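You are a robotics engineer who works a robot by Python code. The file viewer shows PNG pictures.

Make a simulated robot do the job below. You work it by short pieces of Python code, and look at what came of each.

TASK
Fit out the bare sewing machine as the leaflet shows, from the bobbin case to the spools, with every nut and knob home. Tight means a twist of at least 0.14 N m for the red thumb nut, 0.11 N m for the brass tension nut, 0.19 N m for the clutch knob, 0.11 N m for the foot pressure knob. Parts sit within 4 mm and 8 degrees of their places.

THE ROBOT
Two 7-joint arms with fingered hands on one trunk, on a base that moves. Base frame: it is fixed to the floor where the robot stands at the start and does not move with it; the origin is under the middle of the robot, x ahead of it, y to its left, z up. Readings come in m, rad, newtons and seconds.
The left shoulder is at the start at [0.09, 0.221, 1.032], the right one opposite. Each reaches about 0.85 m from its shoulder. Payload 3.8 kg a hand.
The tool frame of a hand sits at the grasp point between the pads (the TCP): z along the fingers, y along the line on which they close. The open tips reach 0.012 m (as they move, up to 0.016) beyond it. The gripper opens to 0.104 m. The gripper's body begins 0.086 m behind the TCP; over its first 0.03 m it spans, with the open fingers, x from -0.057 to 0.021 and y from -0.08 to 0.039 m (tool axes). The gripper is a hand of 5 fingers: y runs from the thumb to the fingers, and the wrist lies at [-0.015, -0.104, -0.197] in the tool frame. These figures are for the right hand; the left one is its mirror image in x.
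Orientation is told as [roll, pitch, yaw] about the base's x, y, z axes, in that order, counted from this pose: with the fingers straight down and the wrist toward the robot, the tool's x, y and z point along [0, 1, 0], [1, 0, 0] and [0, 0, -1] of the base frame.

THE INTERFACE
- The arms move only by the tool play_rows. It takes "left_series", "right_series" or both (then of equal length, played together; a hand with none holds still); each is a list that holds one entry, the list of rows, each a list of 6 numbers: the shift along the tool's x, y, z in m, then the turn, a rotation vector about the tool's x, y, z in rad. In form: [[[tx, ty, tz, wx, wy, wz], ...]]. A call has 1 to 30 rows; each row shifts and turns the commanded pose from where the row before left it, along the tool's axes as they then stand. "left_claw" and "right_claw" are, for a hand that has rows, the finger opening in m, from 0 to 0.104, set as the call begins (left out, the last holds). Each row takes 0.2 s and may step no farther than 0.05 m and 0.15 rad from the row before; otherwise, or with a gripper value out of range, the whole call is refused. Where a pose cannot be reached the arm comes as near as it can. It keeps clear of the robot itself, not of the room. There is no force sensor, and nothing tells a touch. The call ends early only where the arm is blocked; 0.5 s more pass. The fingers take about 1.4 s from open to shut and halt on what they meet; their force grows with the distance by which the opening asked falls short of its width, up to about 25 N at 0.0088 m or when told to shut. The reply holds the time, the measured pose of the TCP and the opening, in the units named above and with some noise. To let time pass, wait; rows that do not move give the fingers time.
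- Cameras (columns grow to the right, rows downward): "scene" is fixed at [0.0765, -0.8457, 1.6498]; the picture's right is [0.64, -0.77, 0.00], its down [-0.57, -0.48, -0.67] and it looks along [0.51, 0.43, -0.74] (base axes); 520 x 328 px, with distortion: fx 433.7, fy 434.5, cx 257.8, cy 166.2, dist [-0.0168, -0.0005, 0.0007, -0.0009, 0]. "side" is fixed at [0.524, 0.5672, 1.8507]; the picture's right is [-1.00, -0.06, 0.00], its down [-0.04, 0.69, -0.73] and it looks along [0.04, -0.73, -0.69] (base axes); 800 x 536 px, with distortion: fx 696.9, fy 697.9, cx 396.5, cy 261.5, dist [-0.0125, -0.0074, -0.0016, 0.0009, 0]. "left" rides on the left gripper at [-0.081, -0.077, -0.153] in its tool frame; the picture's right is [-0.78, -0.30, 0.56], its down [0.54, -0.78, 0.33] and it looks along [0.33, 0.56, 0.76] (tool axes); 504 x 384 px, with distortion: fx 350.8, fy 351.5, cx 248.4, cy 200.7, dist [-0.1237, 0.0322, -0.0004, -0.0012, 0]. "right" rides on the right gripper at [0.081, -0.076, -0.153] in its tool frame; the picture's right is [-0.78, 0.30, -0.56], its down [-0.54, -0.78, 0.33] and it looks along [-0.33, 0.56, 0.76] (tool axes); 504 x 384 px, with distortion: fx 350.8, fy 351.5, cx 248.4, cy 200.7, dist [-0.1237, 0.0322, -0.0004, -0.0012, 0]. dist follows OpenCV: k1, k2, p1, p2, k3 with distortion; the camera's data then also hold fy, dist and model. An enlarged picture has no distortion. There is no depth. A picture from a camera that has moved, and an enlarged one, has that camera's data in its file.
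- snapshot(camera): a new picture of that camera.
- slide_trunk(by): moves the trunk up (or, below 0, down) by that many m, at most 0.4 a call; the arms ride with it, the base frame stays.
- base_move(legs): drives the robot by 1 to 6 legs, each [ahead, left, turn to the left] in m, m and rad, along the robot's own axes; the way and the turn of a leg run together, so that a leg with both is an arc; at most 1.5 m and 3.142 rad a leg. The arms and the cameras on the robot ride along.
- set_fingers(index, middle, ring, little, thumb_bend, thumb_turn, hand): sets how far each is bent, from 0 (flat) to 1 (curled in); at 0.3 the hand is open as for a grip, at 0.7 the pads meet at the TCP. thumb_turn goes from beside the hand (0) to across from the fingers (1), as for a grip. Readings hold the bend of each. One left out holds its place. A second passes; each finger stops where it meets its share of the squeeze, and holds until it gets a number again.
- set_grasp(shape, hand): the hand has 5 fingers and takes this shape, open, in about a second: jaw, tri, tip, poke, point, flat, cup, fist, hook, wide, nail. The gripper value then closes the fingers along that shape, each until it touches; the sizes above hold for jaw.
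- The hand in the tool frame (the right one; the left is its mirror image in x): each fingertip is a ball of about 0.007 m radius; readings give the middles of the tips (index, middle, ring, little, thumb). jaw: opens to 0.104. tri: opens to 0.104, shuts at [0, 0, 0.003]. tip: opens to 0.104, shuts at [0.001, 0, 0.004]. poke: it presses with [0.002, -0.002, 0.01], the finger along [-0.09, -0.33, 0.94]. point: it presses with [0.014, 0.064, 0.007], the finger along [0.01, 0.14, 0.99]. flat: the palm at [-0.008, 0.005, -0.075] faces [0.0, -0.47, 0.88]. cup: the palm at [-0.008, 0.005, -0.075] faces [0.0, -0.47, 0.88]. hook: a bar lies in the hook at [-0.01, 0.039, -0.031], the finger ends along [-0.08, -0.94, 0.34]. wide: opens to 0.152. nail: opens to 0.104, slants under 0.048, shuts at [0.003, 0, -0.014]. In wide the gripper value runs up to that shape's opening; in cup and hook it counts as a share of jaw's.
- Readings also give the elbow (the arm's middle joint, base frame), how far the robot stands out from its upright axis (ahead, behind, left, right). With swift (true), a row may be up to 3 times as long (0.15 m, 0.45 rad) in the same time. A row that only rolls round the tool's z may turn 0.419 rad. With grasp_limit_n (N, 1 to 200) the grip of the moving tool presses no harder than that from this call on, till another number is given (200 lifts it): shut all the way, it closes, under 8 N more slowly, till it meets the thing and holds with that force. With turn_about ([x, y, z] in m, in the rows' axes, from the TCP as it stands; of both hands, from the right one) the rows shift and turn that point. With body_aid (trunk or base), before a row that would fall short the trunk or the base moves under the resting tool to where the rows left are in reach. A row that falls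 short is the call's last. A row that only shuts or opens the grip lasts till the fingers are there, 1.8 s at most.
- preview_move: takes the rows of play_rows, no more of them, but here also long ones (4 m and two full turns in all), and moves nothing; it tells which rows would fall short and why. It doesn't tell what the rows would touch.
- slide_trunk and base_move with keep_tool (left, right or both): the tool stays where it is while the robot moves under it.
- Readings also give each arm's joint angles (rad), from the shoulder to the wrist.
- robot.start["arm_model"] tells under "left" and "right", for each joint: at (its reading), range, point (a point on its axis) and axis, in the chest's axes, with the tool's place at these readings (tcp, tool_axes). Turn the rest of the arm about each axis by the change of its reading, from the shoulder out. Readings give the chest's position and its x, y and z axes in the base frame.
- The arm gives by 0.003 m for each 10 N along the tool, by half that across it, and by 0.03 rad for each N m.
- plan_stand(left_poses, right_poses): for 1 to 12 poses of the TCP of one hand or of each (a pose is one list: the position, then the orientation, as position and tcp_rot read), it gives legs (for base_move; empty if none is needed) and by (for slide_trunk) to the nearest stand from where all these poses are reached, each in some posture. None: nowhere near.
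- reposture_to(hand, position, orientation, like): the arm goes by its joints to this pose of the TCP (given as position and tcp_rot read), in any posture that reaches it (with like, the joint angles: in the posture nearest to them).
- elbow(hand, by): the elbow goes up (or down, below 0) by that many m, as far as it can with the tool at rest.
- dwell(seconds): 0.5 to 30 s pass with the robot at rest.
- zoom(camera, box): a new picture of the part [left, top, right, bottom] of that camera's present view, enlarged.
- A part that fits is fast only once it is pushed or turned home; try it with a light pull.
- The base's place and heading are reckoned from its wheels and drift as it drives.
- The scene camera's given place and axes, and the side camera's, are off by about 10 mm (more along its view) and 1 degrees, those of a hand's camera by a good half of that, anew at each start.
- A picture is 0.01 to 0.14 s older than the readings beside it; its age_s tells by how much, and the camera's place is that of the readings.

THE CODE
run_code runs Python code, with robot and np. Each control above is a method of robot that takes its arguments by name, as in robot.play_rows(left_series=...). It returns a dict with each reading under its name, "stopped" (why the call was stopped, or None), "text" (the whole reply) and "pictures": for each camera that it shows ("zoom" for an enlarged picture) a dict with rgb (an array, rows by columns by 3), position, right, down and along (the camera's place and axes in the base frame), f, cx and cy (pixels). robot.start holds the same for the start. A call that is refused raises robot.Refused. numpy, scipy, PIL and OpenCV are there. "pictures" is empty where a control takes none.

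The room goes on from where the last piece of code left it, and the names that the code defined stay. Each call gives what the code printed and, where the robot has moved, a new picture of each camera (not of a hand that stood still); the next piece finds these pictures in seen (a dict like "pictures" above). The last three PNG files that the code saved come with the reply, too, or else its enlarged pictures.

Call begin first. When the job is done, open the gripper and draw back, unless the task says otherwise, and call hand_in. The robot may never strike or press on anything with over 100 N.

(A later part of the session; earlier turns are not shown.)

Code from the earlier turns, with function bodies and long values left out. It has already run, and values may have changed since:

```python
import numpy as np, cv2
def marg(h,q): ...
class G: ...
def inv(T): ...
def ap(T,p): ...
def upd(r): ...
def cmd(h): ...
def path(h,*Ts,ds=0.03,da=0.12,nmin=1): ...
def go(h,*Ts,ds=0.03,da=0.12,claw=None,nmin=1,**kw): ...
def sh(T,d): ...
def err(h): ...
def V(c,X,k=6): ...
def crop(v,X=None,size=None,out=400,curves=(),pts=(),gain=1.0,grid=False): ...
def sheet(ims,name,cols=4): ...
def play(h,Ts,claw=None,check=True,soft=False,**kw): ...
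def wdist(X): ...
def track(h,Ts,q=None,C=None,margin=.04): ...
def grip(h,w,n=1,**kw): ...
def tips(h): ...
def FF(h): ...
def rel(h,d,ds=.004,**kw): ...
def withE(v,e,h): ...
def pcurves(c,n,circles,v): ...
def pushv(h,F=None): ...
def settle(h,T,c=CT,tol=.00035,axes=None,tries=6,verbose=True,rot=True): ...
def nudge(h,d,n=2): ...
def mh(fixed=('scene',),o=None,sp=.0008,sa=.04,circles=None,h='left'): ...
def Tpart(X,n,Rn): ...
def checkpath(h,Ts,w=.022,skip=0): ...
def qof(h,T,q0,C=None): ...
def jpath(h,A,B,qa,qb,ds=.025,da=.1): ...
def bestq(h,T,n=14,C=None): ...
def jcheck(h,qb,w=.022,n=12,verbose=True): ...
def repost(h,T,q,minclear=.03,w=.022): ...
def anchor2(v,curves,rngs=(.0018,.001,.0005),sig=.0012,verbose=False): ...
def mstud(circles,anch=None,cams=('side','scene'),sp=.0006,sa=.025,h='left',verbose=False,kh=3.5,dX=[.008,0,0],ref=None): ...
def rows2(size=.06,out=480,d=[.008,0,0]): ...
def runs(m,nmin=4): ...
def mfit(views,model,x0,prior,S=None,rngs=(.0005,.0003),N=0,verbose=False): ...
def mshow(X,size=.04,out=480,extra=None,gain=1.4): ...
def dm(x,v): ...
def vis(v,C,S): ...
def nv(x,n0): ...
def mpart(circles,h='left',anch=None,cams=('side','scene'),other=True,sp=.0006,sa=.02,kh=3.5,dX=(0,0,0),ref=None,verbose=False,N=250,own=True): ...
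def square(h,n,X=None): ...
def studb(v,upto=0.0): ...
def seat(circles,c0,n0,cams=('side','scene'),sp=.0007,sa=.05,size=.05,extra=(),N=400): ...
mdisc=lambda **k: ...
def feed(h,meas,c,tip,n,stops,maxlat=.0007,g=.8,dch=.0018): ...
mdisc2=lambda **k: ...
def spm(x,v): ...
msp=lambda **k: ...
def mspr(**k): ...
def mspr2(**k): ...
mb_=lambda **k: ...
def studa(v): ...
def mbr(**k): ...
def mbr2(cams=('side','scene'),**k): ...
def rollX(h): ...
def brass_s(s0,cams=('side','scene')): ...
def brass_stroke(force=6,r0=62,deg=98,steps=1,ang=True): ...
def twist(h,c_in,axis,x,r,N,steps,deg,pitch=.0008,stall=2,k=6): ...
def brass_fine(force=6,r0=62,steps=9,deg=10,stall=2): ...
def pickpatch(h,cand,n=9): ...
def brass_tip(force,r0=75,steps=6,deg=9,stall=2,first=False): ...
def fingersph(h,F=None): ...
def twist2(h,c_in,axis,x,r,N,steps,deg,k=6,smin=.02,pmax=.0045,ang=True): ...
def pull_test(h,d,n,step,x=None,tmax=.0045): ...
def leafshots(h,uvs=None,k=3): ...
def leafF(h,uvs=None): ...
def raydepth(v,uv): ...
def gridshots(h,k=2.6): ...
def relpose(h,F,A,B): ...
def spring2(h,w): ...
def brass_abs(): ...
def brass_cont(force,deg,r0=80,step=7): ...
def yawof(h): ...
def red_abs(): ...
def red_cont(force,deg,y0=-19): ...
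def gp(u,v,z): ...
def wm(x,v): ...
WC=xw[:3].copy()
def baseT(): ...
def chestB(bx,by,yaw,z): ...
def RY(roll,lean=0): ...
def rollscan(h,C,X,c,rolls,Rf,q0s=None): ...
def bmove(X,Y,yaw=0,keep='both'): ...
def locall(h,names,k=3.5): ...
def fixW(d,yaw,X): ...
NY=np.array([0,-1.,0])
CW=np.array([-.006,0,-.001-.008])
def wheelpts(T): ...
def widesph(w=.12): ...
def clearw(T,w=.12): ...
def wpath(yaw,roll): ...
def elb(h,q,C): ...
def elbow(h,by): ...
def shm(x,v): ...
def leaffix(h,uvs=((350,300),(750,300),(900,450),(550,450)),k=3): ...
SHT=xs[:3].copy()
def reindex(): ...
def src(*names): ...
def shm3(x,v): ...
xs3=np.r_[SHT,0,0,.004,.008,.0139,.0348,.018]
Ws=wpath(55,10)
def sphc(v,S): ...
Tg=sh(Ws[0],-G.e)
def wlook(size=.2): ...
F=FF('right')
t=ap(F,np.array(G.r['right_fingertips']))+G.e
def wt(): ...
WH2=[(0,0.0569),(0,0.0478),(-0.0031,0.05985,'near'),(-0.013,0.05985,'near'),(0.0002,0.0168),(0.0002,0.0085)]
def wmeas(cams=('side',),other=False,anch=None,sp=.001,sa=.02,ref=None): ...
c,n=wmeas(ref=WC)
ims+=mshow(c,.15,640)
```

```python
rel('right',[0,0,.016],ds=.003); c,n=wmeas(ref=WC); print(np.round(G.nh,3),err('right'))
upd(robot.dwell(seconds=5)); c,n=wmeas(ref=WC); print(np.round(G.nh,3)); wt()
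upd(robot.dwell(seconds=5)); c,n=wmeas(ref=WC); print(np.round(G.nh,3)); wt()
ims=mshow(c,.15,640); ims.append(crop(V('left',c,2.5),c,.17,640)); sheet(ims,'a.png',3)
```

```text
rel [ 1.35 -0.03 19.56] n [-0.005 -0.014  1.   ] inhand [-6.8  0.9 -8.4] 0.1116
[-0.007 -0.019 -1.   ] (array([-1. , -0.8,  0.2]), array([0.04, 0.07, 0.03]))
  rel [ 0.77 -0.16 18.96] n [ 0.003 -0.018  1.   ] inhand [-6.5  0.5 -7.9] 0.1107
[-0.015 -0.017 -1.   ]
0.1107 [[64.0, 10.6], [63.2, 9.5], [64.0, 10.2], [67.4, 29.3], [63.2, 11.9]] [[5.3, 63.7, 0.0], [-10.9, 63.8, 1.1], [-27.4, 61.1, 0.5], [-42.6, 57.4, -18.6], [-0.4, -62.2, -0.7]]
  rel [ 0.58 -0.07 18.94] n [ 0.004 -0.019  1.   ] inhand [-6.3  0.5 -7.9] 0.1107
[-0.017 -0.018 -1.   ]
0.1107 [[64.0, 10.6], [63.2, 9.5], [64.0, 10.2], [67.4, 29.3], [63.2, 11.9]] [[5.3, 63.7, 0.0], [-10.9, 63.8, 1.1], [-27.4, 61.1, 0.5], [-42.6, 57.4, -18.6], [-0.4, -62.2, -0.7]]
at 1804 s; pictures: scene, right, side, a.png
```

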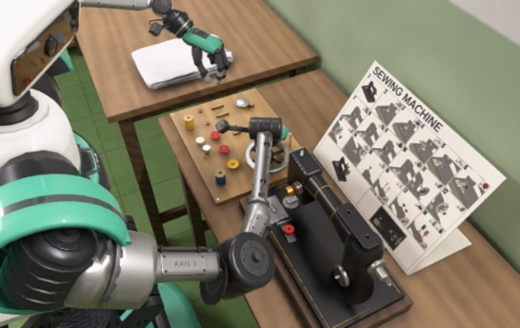

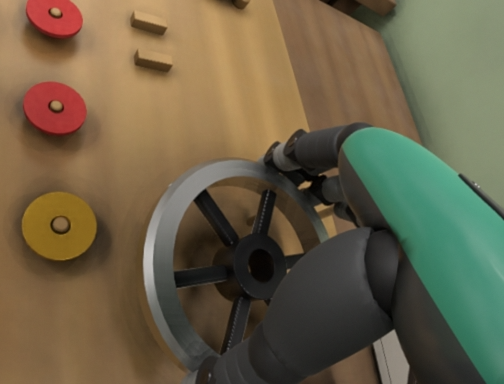

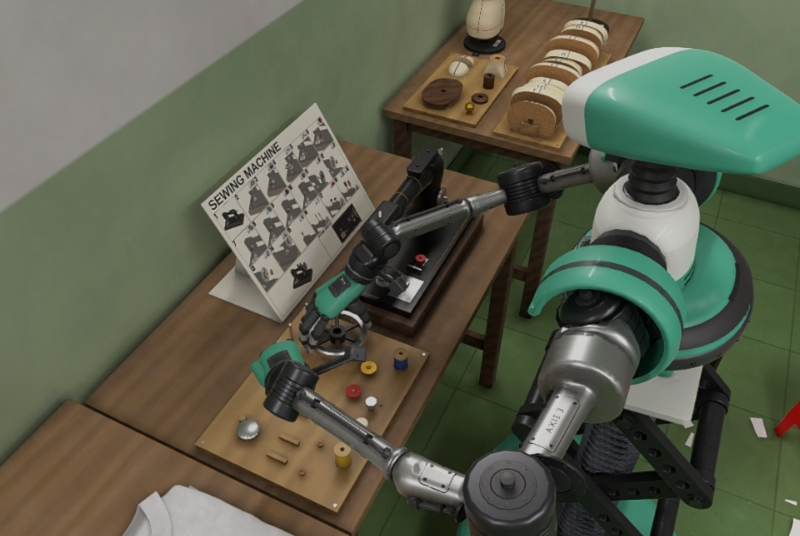

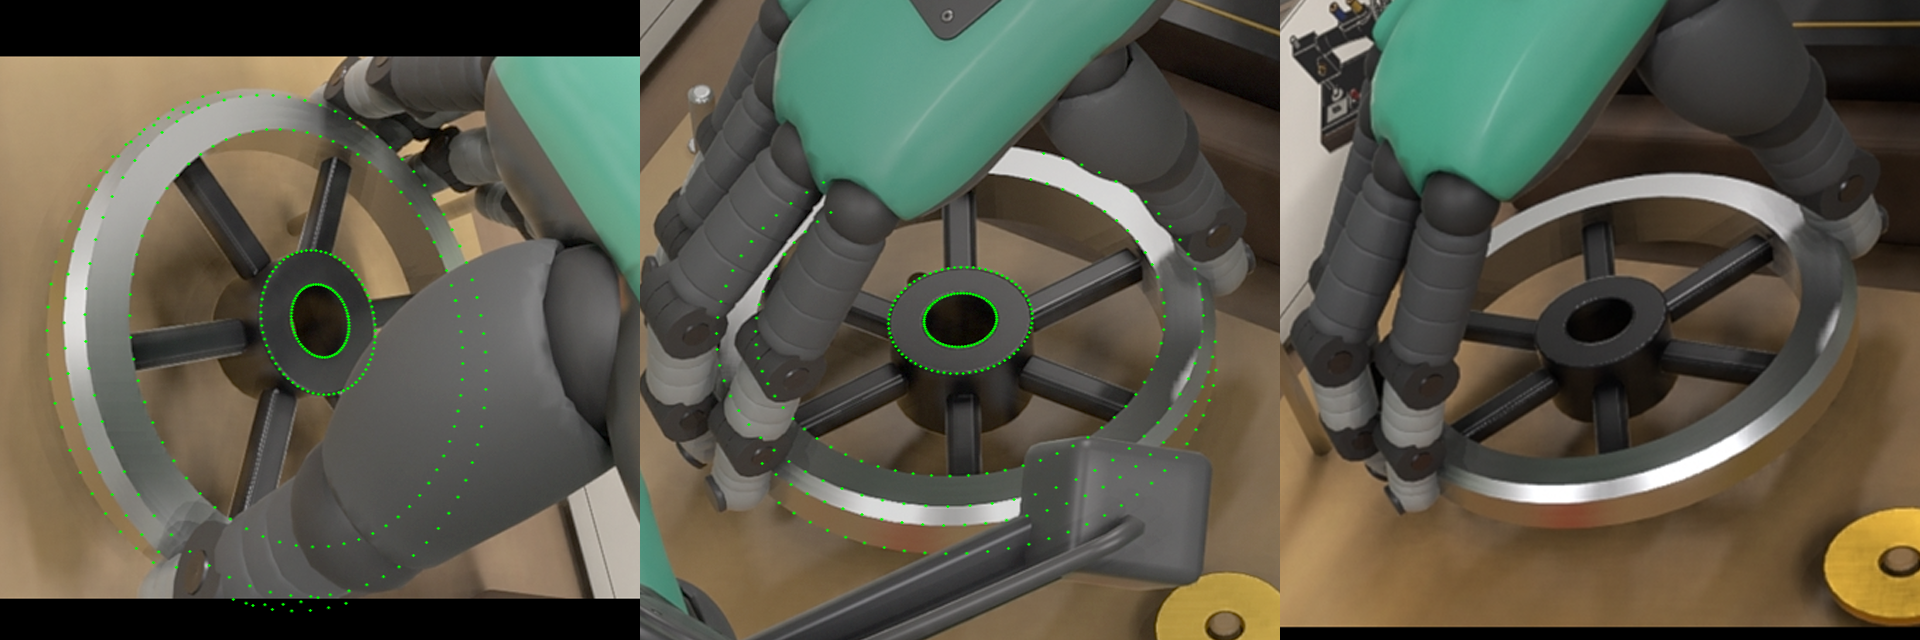

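```python
def wown():
    c,n=mpart(WH2,'right',cams=(),other=False,sp=.0006,sa=.015,kh=1.6,N=120); print('   nh',np.round(G.nh,3),np.round(G.r['right_joint angles'],2)); return c,n
def wclear(Ts):
    b0=G.box; G.box=G.boxw; pp=path('right',*Ts); r=(min(clearw(T,.115)[0] for T in pp),round(min(wdist(wheelpts(T)).min() for T in pp),3)); qs=track('right',pp); G.box=b0
    return r,None if qs is None else round(min(marg('right',q) for q in qs),2)
wown()
go('right',Ws[1],ds=.012); wown()
print(wclear([Ws[2],Ws[3]]))
go('right',Ws[2],ds=.02,da=.06); wown()
go('right',Ws[3],ds=.02,da=.06); wown(); print(tips('right'))
```

```text
rel [764.52 -43.74 814.72] n [ 0.003 -0.027  1.   ] inhand [-6.4  0.7 -7.4] 0.1107
   nh [-0.021 -0.025 -0.999] [ 1.04  0.17 -1.19  1.36  0.84 -1.01  0.09]
  rel [764.25 -44.92 893.97] n [ 0.011 -0.037  0.999] inhand [-6.5  0.7 -6.9] 0.1107
   nh [-0.023 -0.03  -0.999] [ 1.14  0.19 -1.13  1.47  0.91 -1.16  0.14]
((0.0621, np.float64(0.035)), np.float64(0.39))
  rel [ 730.69  -60.09 1058.2 ] n [ 0.012 -0.048  0.999] inhand [-6.7  0.4 -6.6] 0.1106
   nh [-0.038 -0.025 -0.999] [ 1.37  0.17 -0.99  1.7   0.91 -1.57  0.55]
  rel [ 730.03 -351.54 1067.94] n [-0.006 -0.444  0.896] inhand [-7.2 -0.3 -7. ] 0.1102
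   nh [-0.025 -0.016 -1.   ] [ 0.78  1.   -0.3   2.11  1.27 -1.34  0.71]
[[5.4, 63.0, 0.4], [-10.9, 63.0, 2.3], [-26.3, 60.0, -0.2], [-42.6, 57.4, -18.6], [-0.4, -62.2, -0.7]]
at 1812 s; pictures: scene, right, side, 4071_zoom.png, 4075_zoom.png, 4079_zoom.png
```

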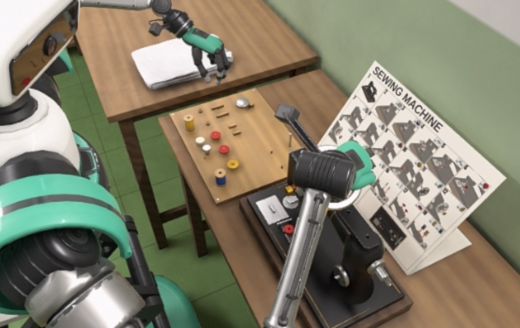

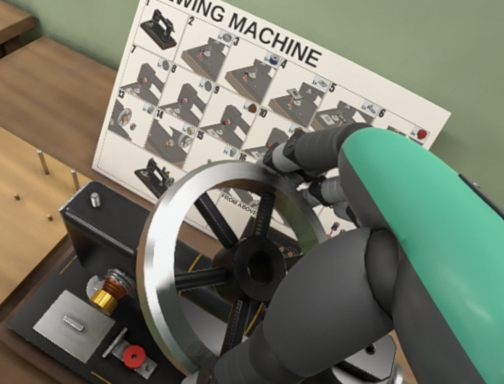

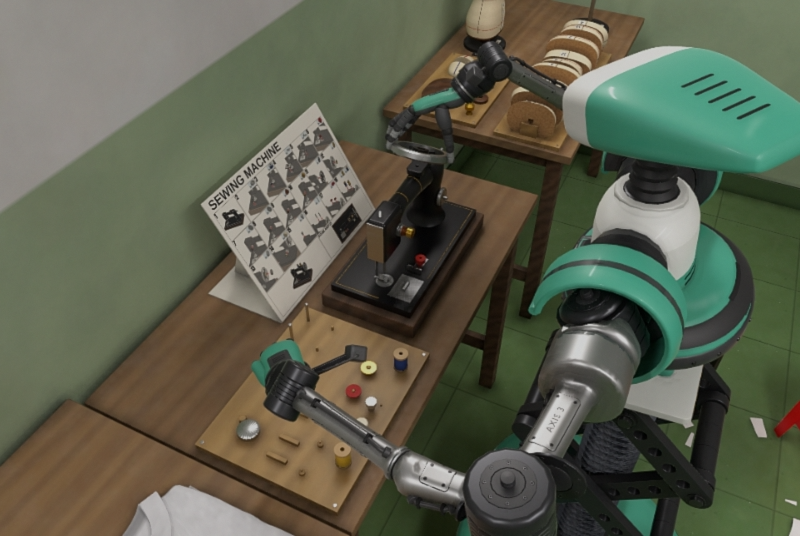

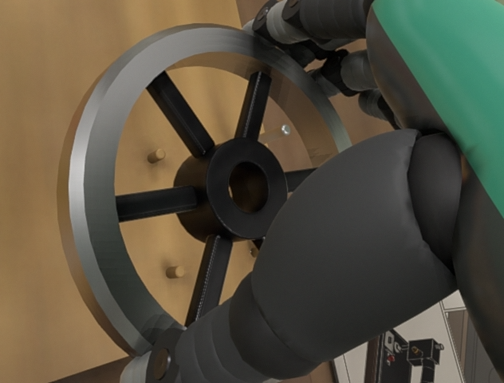

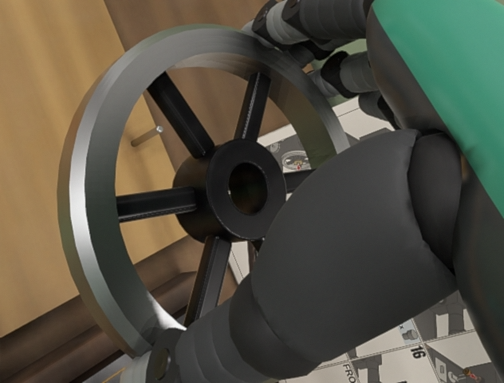

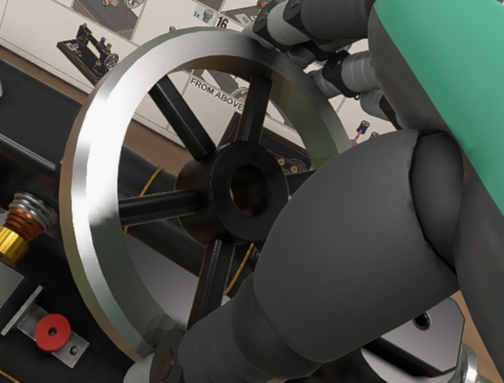

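```python
print(wclear([Ws[4],Ws[5]]))
go('right',Ws[4],ds=.02,da=.07); wown()
elbow('right',-.08)
go('right',Ws[5],ds=.015,da=.07); wown(); print(tips('right'),err('right'))
```

```text
((0.0573, np.float64(0.025)), np.float64(0.44))
  rel [ 738.92 -558.04 1067.94] n [-0.038 -0.876  0.48 ] inhand [-8.4  0.4 -5.5] 0.1104
   nh [-0.022 -0.038 -0.999] [ 0.36  0.99  0.31  1.52  1.88 -1.38  0.3 ]
elbow None {'right hand out of reach, approached as far as the arm can': 'row 1'} [ 0.64  0.57  0.57  1.52  1.38 -1.8   0.32] 0.21 [ 0.42 -0.55  0.97] (array([-1. , -0.6,  1.6]), array([-0.01,  0.46, -0.13]))
  rel [ 753.58 -587.06  997.44] n [-0.036 -0.999  0.003] inhand [-8.6  0.5 -5.7] 0.1103
   nh [-0.005 -0.037 -0.999] [ 0.62  0.52  0.65  1.09  1.56 -1.75  0.36]
[[6.2, 63.0, 0.0], [-11.8, 64.0, 1.9], [-28.1, 60.5, 0.0], [-42.6, 57.4, -18.6], [-1.0, -63.0, -0.1]] (array([ 0.8, -1.7,  0.5]), array([-0.16,  0.31,  0.24]))
at 1819 s; pictures: scene, right, side, 4084_zoom.png, 4090_zoom.png
```

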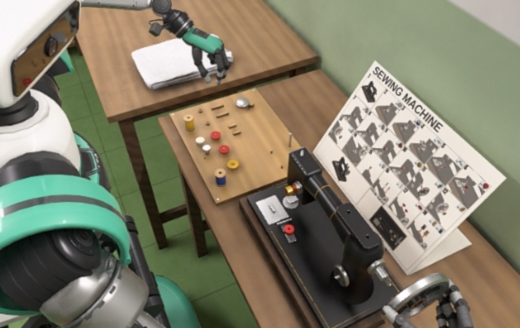

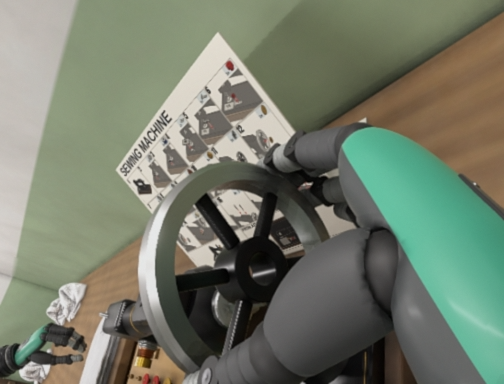

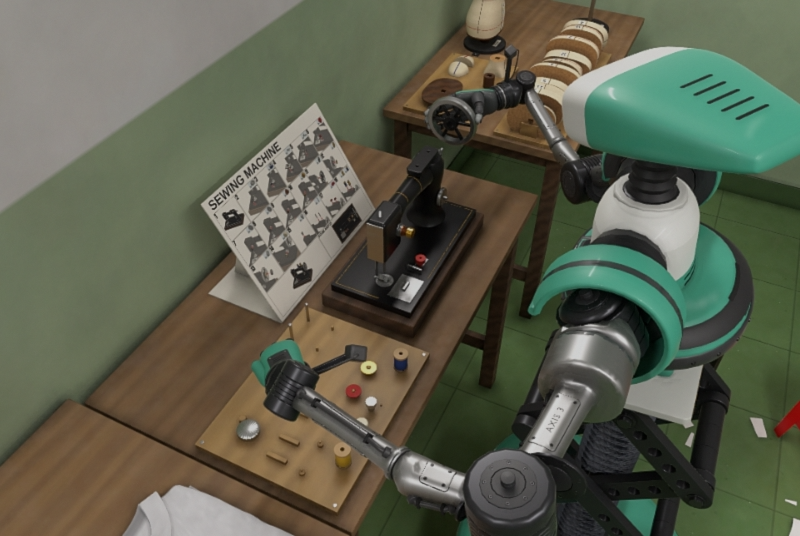

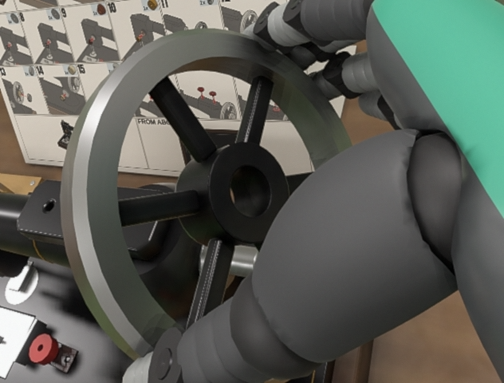

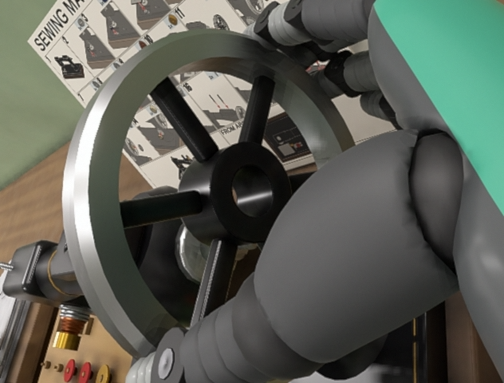

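```python
Tq=Tpart(SHT+NY*.05,NY,RY(10)); Tq2=Tpart(SHT+NY*.031,NY,RY(10)); print(wclear([Tq,Tq2]))
go('right',Tq,Tq2,ds=.015,da=.05)
anS=lambda v:shm3(xs3,v)
c,n=mpart(WH2,'right',cams=('scene',),other=False,sp=.001,sa=.015,kh=1.6,N=200,ref=SHT); print(np.round(G.nh,3),tips('right'))
ims=mshow(c,.15,640,extra=anS); ims.append(crop(V('side',c,5),c,.15,640)); sheet(ims,'a.png',3)
```

```text
((0.0492, np.float64(0.012)), np.float64(0.25))
  rel [ -2.68 -32.3    0.33] n [ 0.006 -1.     0.008] inhand [-8.5  0.1 -6.4] 0.1103
[ 0.001 -0.031 -1.   ] [[6.2, 63.0, 0.0], [-11.8, 64.0, 1.9], [-28.1, 60.5, 0.0], [-42.6, 57.4, -18.6], [-1.0, -63.0, -0.1]]
at 1820 s; pictures: scene, right, side, a.png
```

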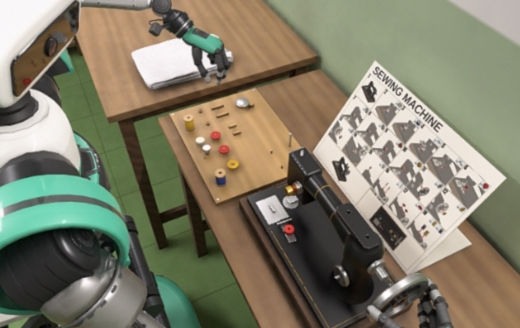

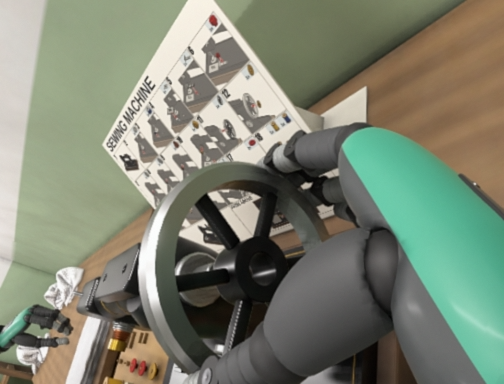

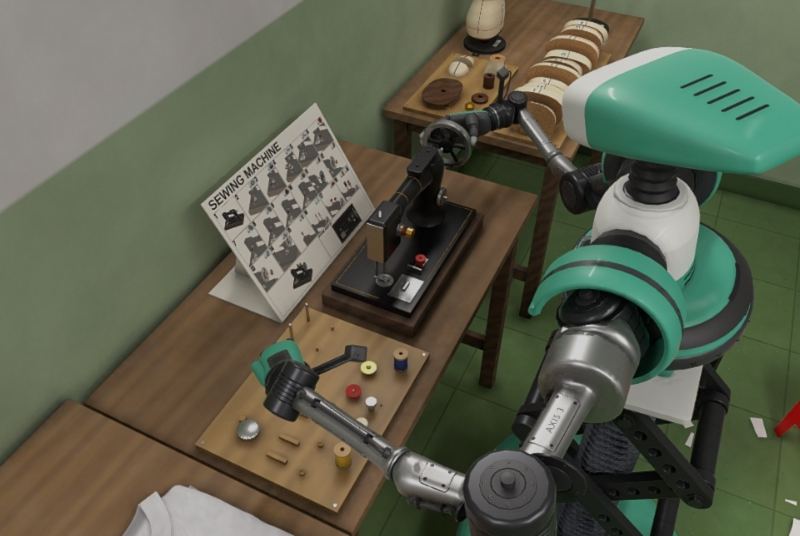

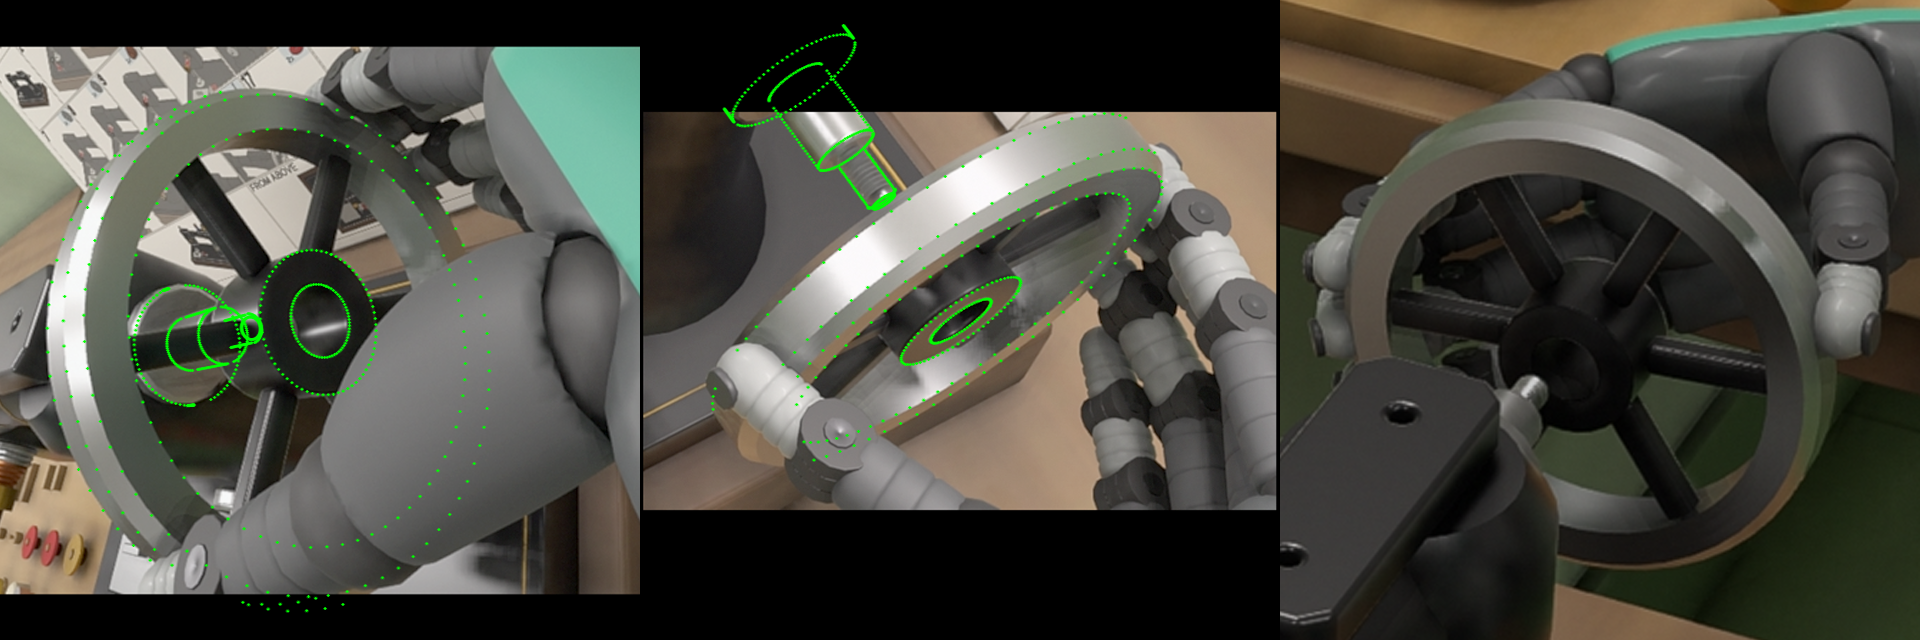

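```python
WB=[(-.016,.0569),(-.016,.0478),(-.0129,.05985,'near'),(-.0031,.05985,'near'),(-.022,.0168),(-.022,.0085)]
WS_=[(0,0.0569),(0,0.0478),(-0.0031,0.05985,'near'),(-0.013,0.05985,'near'),(-.016,.0569,'near'),(0.0002,0.0168),(0.0002,0.0085)]
def machsph():
    S=[[.754,y,.975,.024] for y in np.arange(-.46,-.37,.012)]+[[.754,-.45,z,.036] for z in np.arange(.86,.96,.015)]+[[.7543,y,.9515,.009] for y in(-.495,-.503,-.511)]+[[.7543,y,.9515,.005] for y in(-.52,-.526)]+[[.7543,-.487,.9515,.019]]
    return np.array(S)
def wmeas2(cams=('side','scene'),left=False,sp=.0007,sa=.012,N=200,own=True):
    F=FF('right'); X=ap(F,G.ch); vs=[V('right',X,1.6)]
    vs+=[V(c,X,{'side':6,'scene':4.5}[c]) for c in cams]
    if left:
        v=V('left',X+[0,.015,0],2.2); vs.append(withE(v,G.eL,'left'))
    F=vs[0]['F']; n0=F[:3,:3]@G.nh; S=np.vstack([fingersph('right',F),machsph()])
    md=lambda x,v:pcurves(x[:3],nv(x,n0),{'side':WB,'right':WH2,'scene':WS_,'left':G.WL}[v['cam']],v)
    x=mfit(vs if own else vs[1:],md,np.r_[ap(F,G.ch),0,0],[sp]*3+[sa/50]*2,S,N=N)
    c,n=x[:3],nv(x,n0); G.ch=ap(inv(F),c); G.nh=F[:3,:3].T@n; G.F=F; G.c=c; G.n=n; G.vs=vs
    print('  rel',np.round((c-SHT)*1000,2),'back',np.round((c-n*.022-SHT)*1000,2),'n',np.round(n,3),'inhand',np.round(G.ch*1000,1),np.round(G.nh,3),G.r['right_grip_width'])
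    return c
G.WL=WB
c=wmeas2(); sheet(mshow(c,.15,640,extra=anS),'b.png',3)
square('right',NY,SHT+NY*.026); c=wmeas2()
e=c-SHT
if np.hypot(e[0],e[2])<.002:
    rel('right',SHT+NY*.012-c,ds=.004); c=wmeas2()
sheet(mshow(c,.15,640,extra=anS),'a.png',3)
```

```text
rel [ -2.72 -32.25   0.23] back [ -2.9  -10.25   0.01] n [ 0.008 -1.     0.01 ] inhand [-8.6  0.1 -6.4] [ 0.003 -0.029 -1.   ] 0.1103
  rel [  1.28 -26.31  -0.59] back [ 1.53 -4.32  0.05] n [-0.011 -1.    -0.029] inhand [-8.7  0.1 -6.5] [-0.029 -0.035 -0.999] 0.1113
  rel [ -0.36 -12.79  -0.11] back [-0.49  9.2  -0.68] n [ 0.006 -1.     0.026] inhand [-10.2   0.4  -6.8] [ 0.029 -0.029 -0.999] 0.1122
at 1823 s; pictures: scene, right, side, b.png, a.png
```

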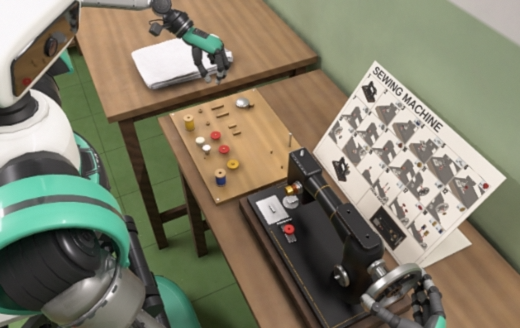

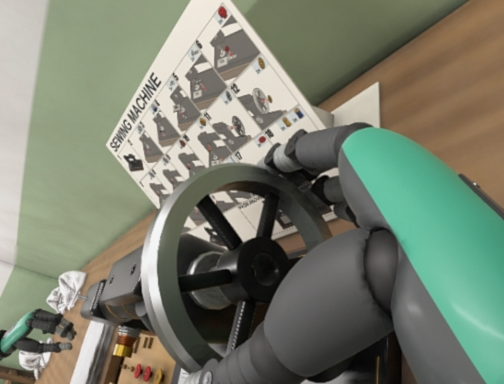

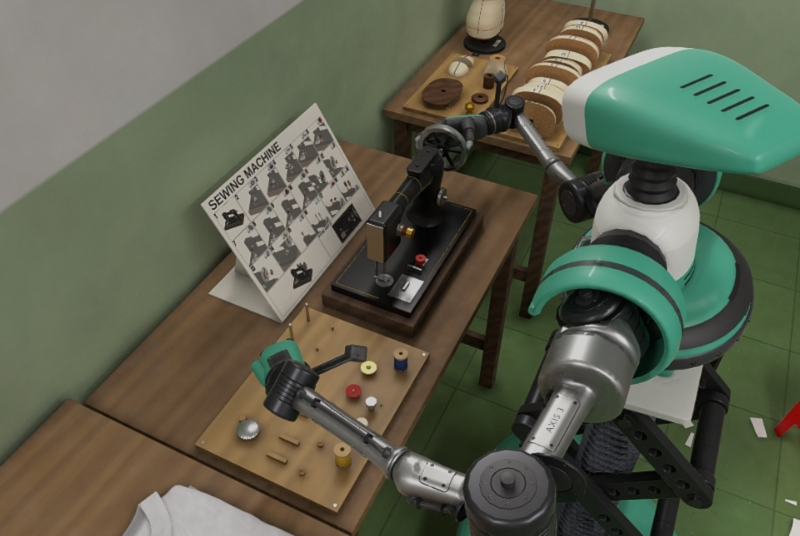

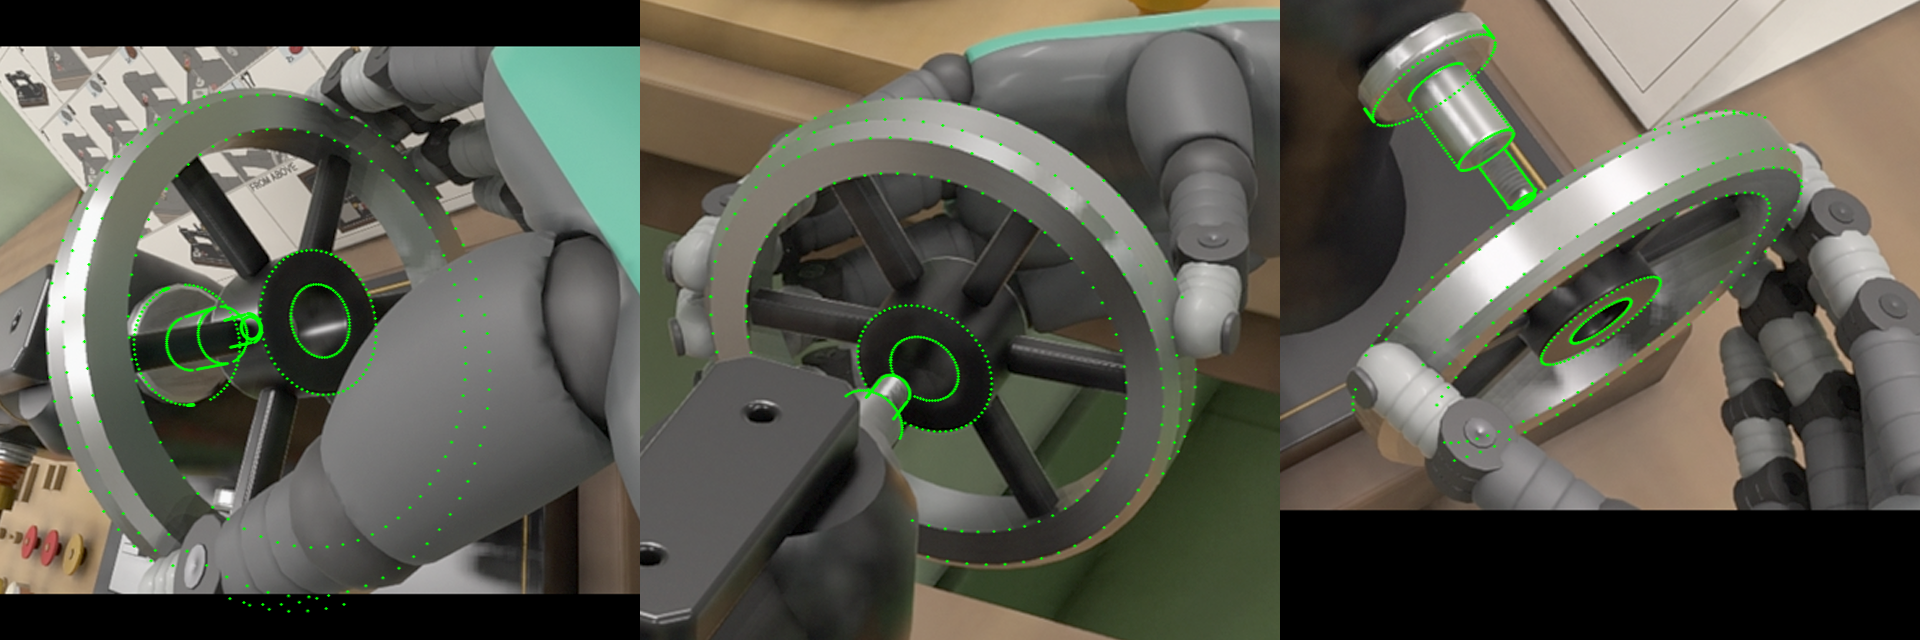

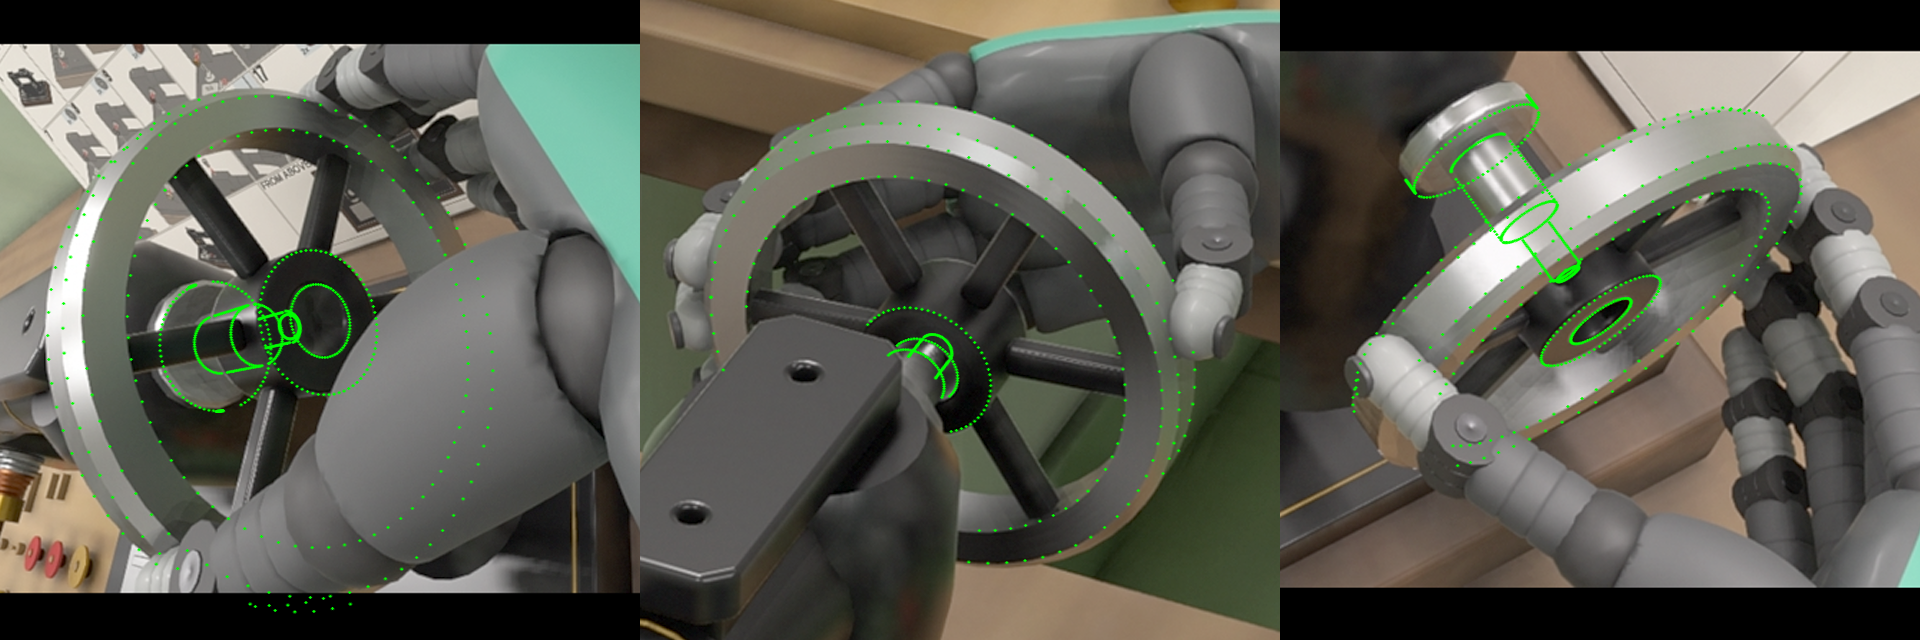

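```python
def wstep(s,g=.8):
    b=G.c-G.n*.022; e=SHT-NY*s-b; el=e-(e@NY)*NY
    rel('right',(e@NY)*NY+g*el,ds=.002,nmin=2); c=wmeas2(N=120); print('      push',np.round(pushv('right',G.F)*1000,1)); return G.c-G.n*.022-SHT
b=wstep(.012)
if np.hypot(b[0],b[2])>.0008: b=wstep(.012)
if np.hypot(b[0],b[2])<.001:
    b=wstep(.0145)
    if b[1]>.0132: b=wstep(.017)
sheet(mshow(G.c,.15,640,extra=anS),'a.png',3); print(tips('right'))
```

```text
rel [ 1.04 -9.1  -0.65] back [ 0.83 12.89 -1.41] n [ 0.01  -0.999  0.035] inhand [-9.9  0.9 -6.3] [ 0.038 -0.026 -0.999] 0.114
      push [0.4 0.2 0.7]
  rel [-0.02 -9.86 -0.52] back [-0.24 12.1  -1.86] n [ 0.01  -0.998  0.061] inhand [-10.3   0.4  -6.3] [ 0.064 -0.03  -0.998] 0.1119
      push [ 0.4 -0.   1.3]
[[4.7, 62.8, 0.4], [-12.3, 65.4, -0.2], [-27.7, 61.7, -1.4], [-42.6, 57.4, -18.6], [-0.7, -61.2, 1.1]]
at 1824 s; pictures: scene, side, a.png
```

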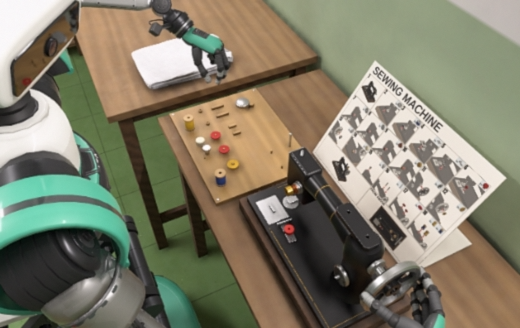

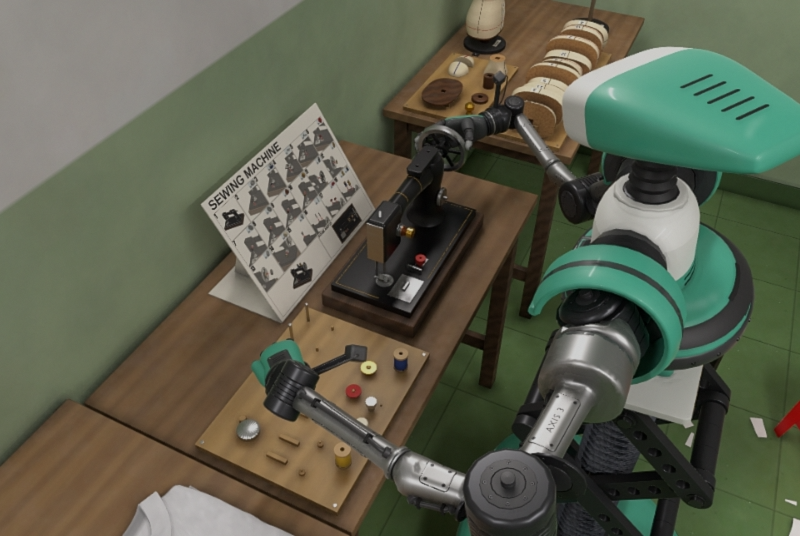

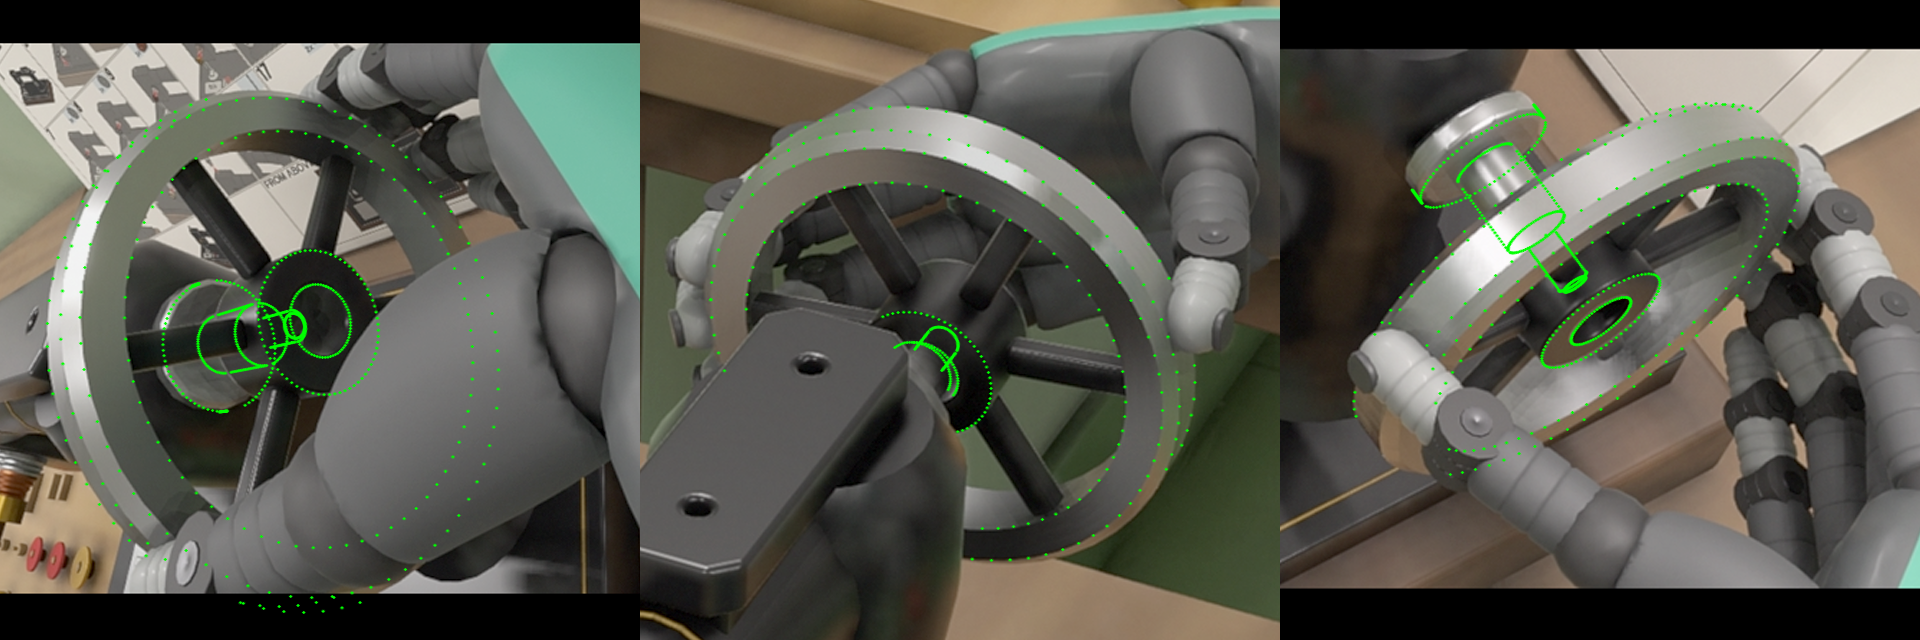

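```python
square('right',NY,SHT+NY*(.022-.0125)+[0,0,.0004]); c=wmeas2(N=120); b=G.c-G.n*.022-SHT
if np.hypot(b[0],b[2])>.0011: b=wstep(.0125,1.)
if np.hypot(b[0],b[2])<.0011:
    b=wstep(.016)
sheet(mshow(G.c,.15,640,extra=anS),'a.png',3); print(tips('right'))
```

```text
rel [ -0.37 -10.26  -0.12] back [-0.54 11.73 -0.58] n [ 0.008 -1.     0.021] inhand [-13.1   0.3  -6.7] [ 0.09  -0.031 -0.995] 0.1118
  rel [-1.94 -9.11 -1.35] back [-2.33 12.81 -3.22] n [ 0.018 -0.996  0.085] inhand [-14.1  -0.1  -6.3] [ 0.154 -0.03  -0.988] 0.1017
      push [2.2 4.  0.1]
[[4.2, 60.4, 1.3], [-12.3, 64.8, 1.2], [-28.3, 61.5, -0.3], [-43.1, 56.2, -17.9], [-1.4, -62.1, 0.0]]
at 1826 s; pictures: scene, right, side, a.png
```

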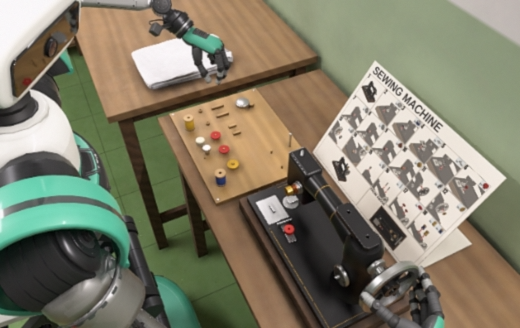

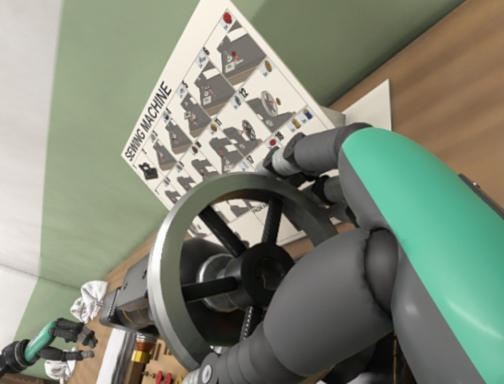

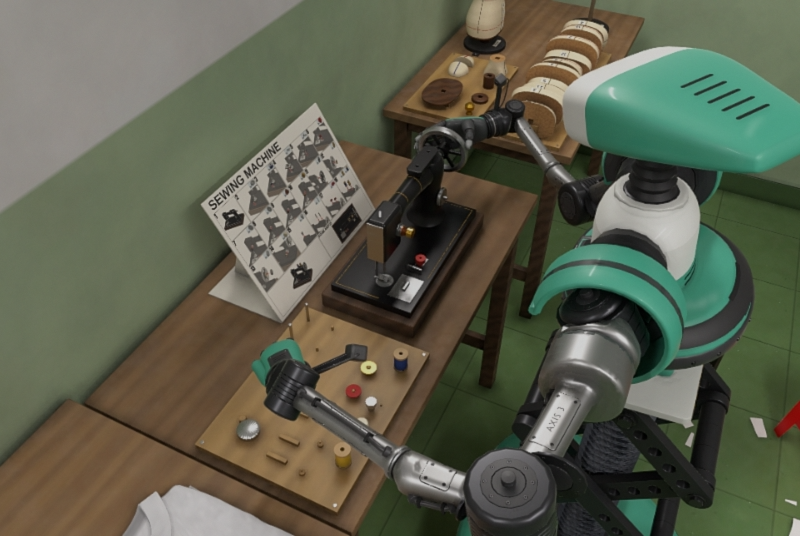

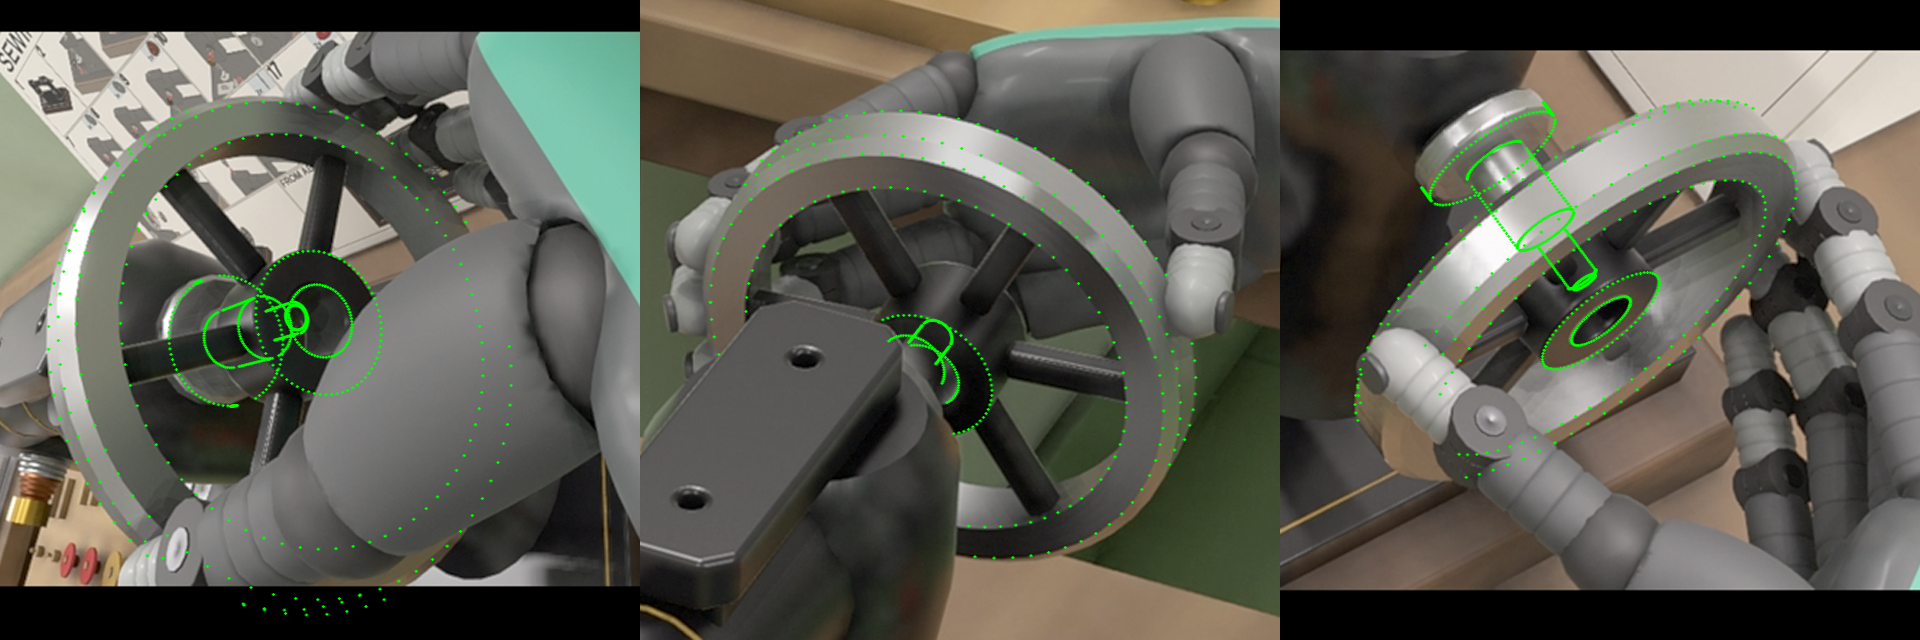

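```python
print({k:v for k,v in G.r.items() if k.startswith('right') and 'tips' not in k})
r=play('right',[sh(cmd('right'),[0,-.002,0])],claw=.088,check=False,grasp_limit_n=200)
c=wmeas2(N=200,sp=.001,sa=.02); print(tips('right'),np.round(pushv('right',G.F)*1000,1))
print({k:v for k,v in G.r.items() if k.startswith('right') and 'tips' not in k})
sheet(mshow(G.c,.15,640,extra=anS),'a.png',3)
```

```text
{'right_position': [0.4962, -0.7833, 0.9642], 'right_tcp_rot': [1.643, 0.178, -0.356], 'right_grip_width': 0.1017, 'right_shape': 'wide', 'right_bend': [0.3, 0.27, 0.28, 0.32, 0.34, 0.98], 'right_joint angles': [0.532, 0.386, 0.653, 1.162, 1.571, -1.702, 0.328], 'right_elbow': [0.1876, -0.63, 0.9356], "right joints allow a turn about the tool's z of": [1.396, -1.047]}
  rel [-1.49 -9.21 -1.51] back [-2.24 12.67 -3.72] n [ 0.034 -0.994  0.1  ] inhand [-15.1  -0.8  -6.9] [ 0.171 -0.017 -0.985] 0.1095
[[6.0, 59.1, 1.9], [-12.3, 63.9, 3.0], [-29.2, 61.6, -0.6], [-42.9, 55.6, -17.9], [-1.4, -62.1, 0.0]] [ 0.8  1.4 -0.9]
{'right_position': [0.4978, -0.7831, 0.965], 'right_tcp_rot': [1.643, 0.178, -0.356], 'right_grip_width': 0.1095, 'right_shape': 'wide', 'right_bend': [0.3, 0.28, 0.29, 0.34, 0.36, 0.98], 'right_joint angles': [0.536, 0.387, 0.651, 1.159, 1.571, -1.702, 0.328], 'right_elbow': [0.1876, -0.63, 0.9356], "right joints allow a turn about the tool's z of": [1.396, -1.047]}
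at 1827 s; pictures: scene, right, side, a.png
```

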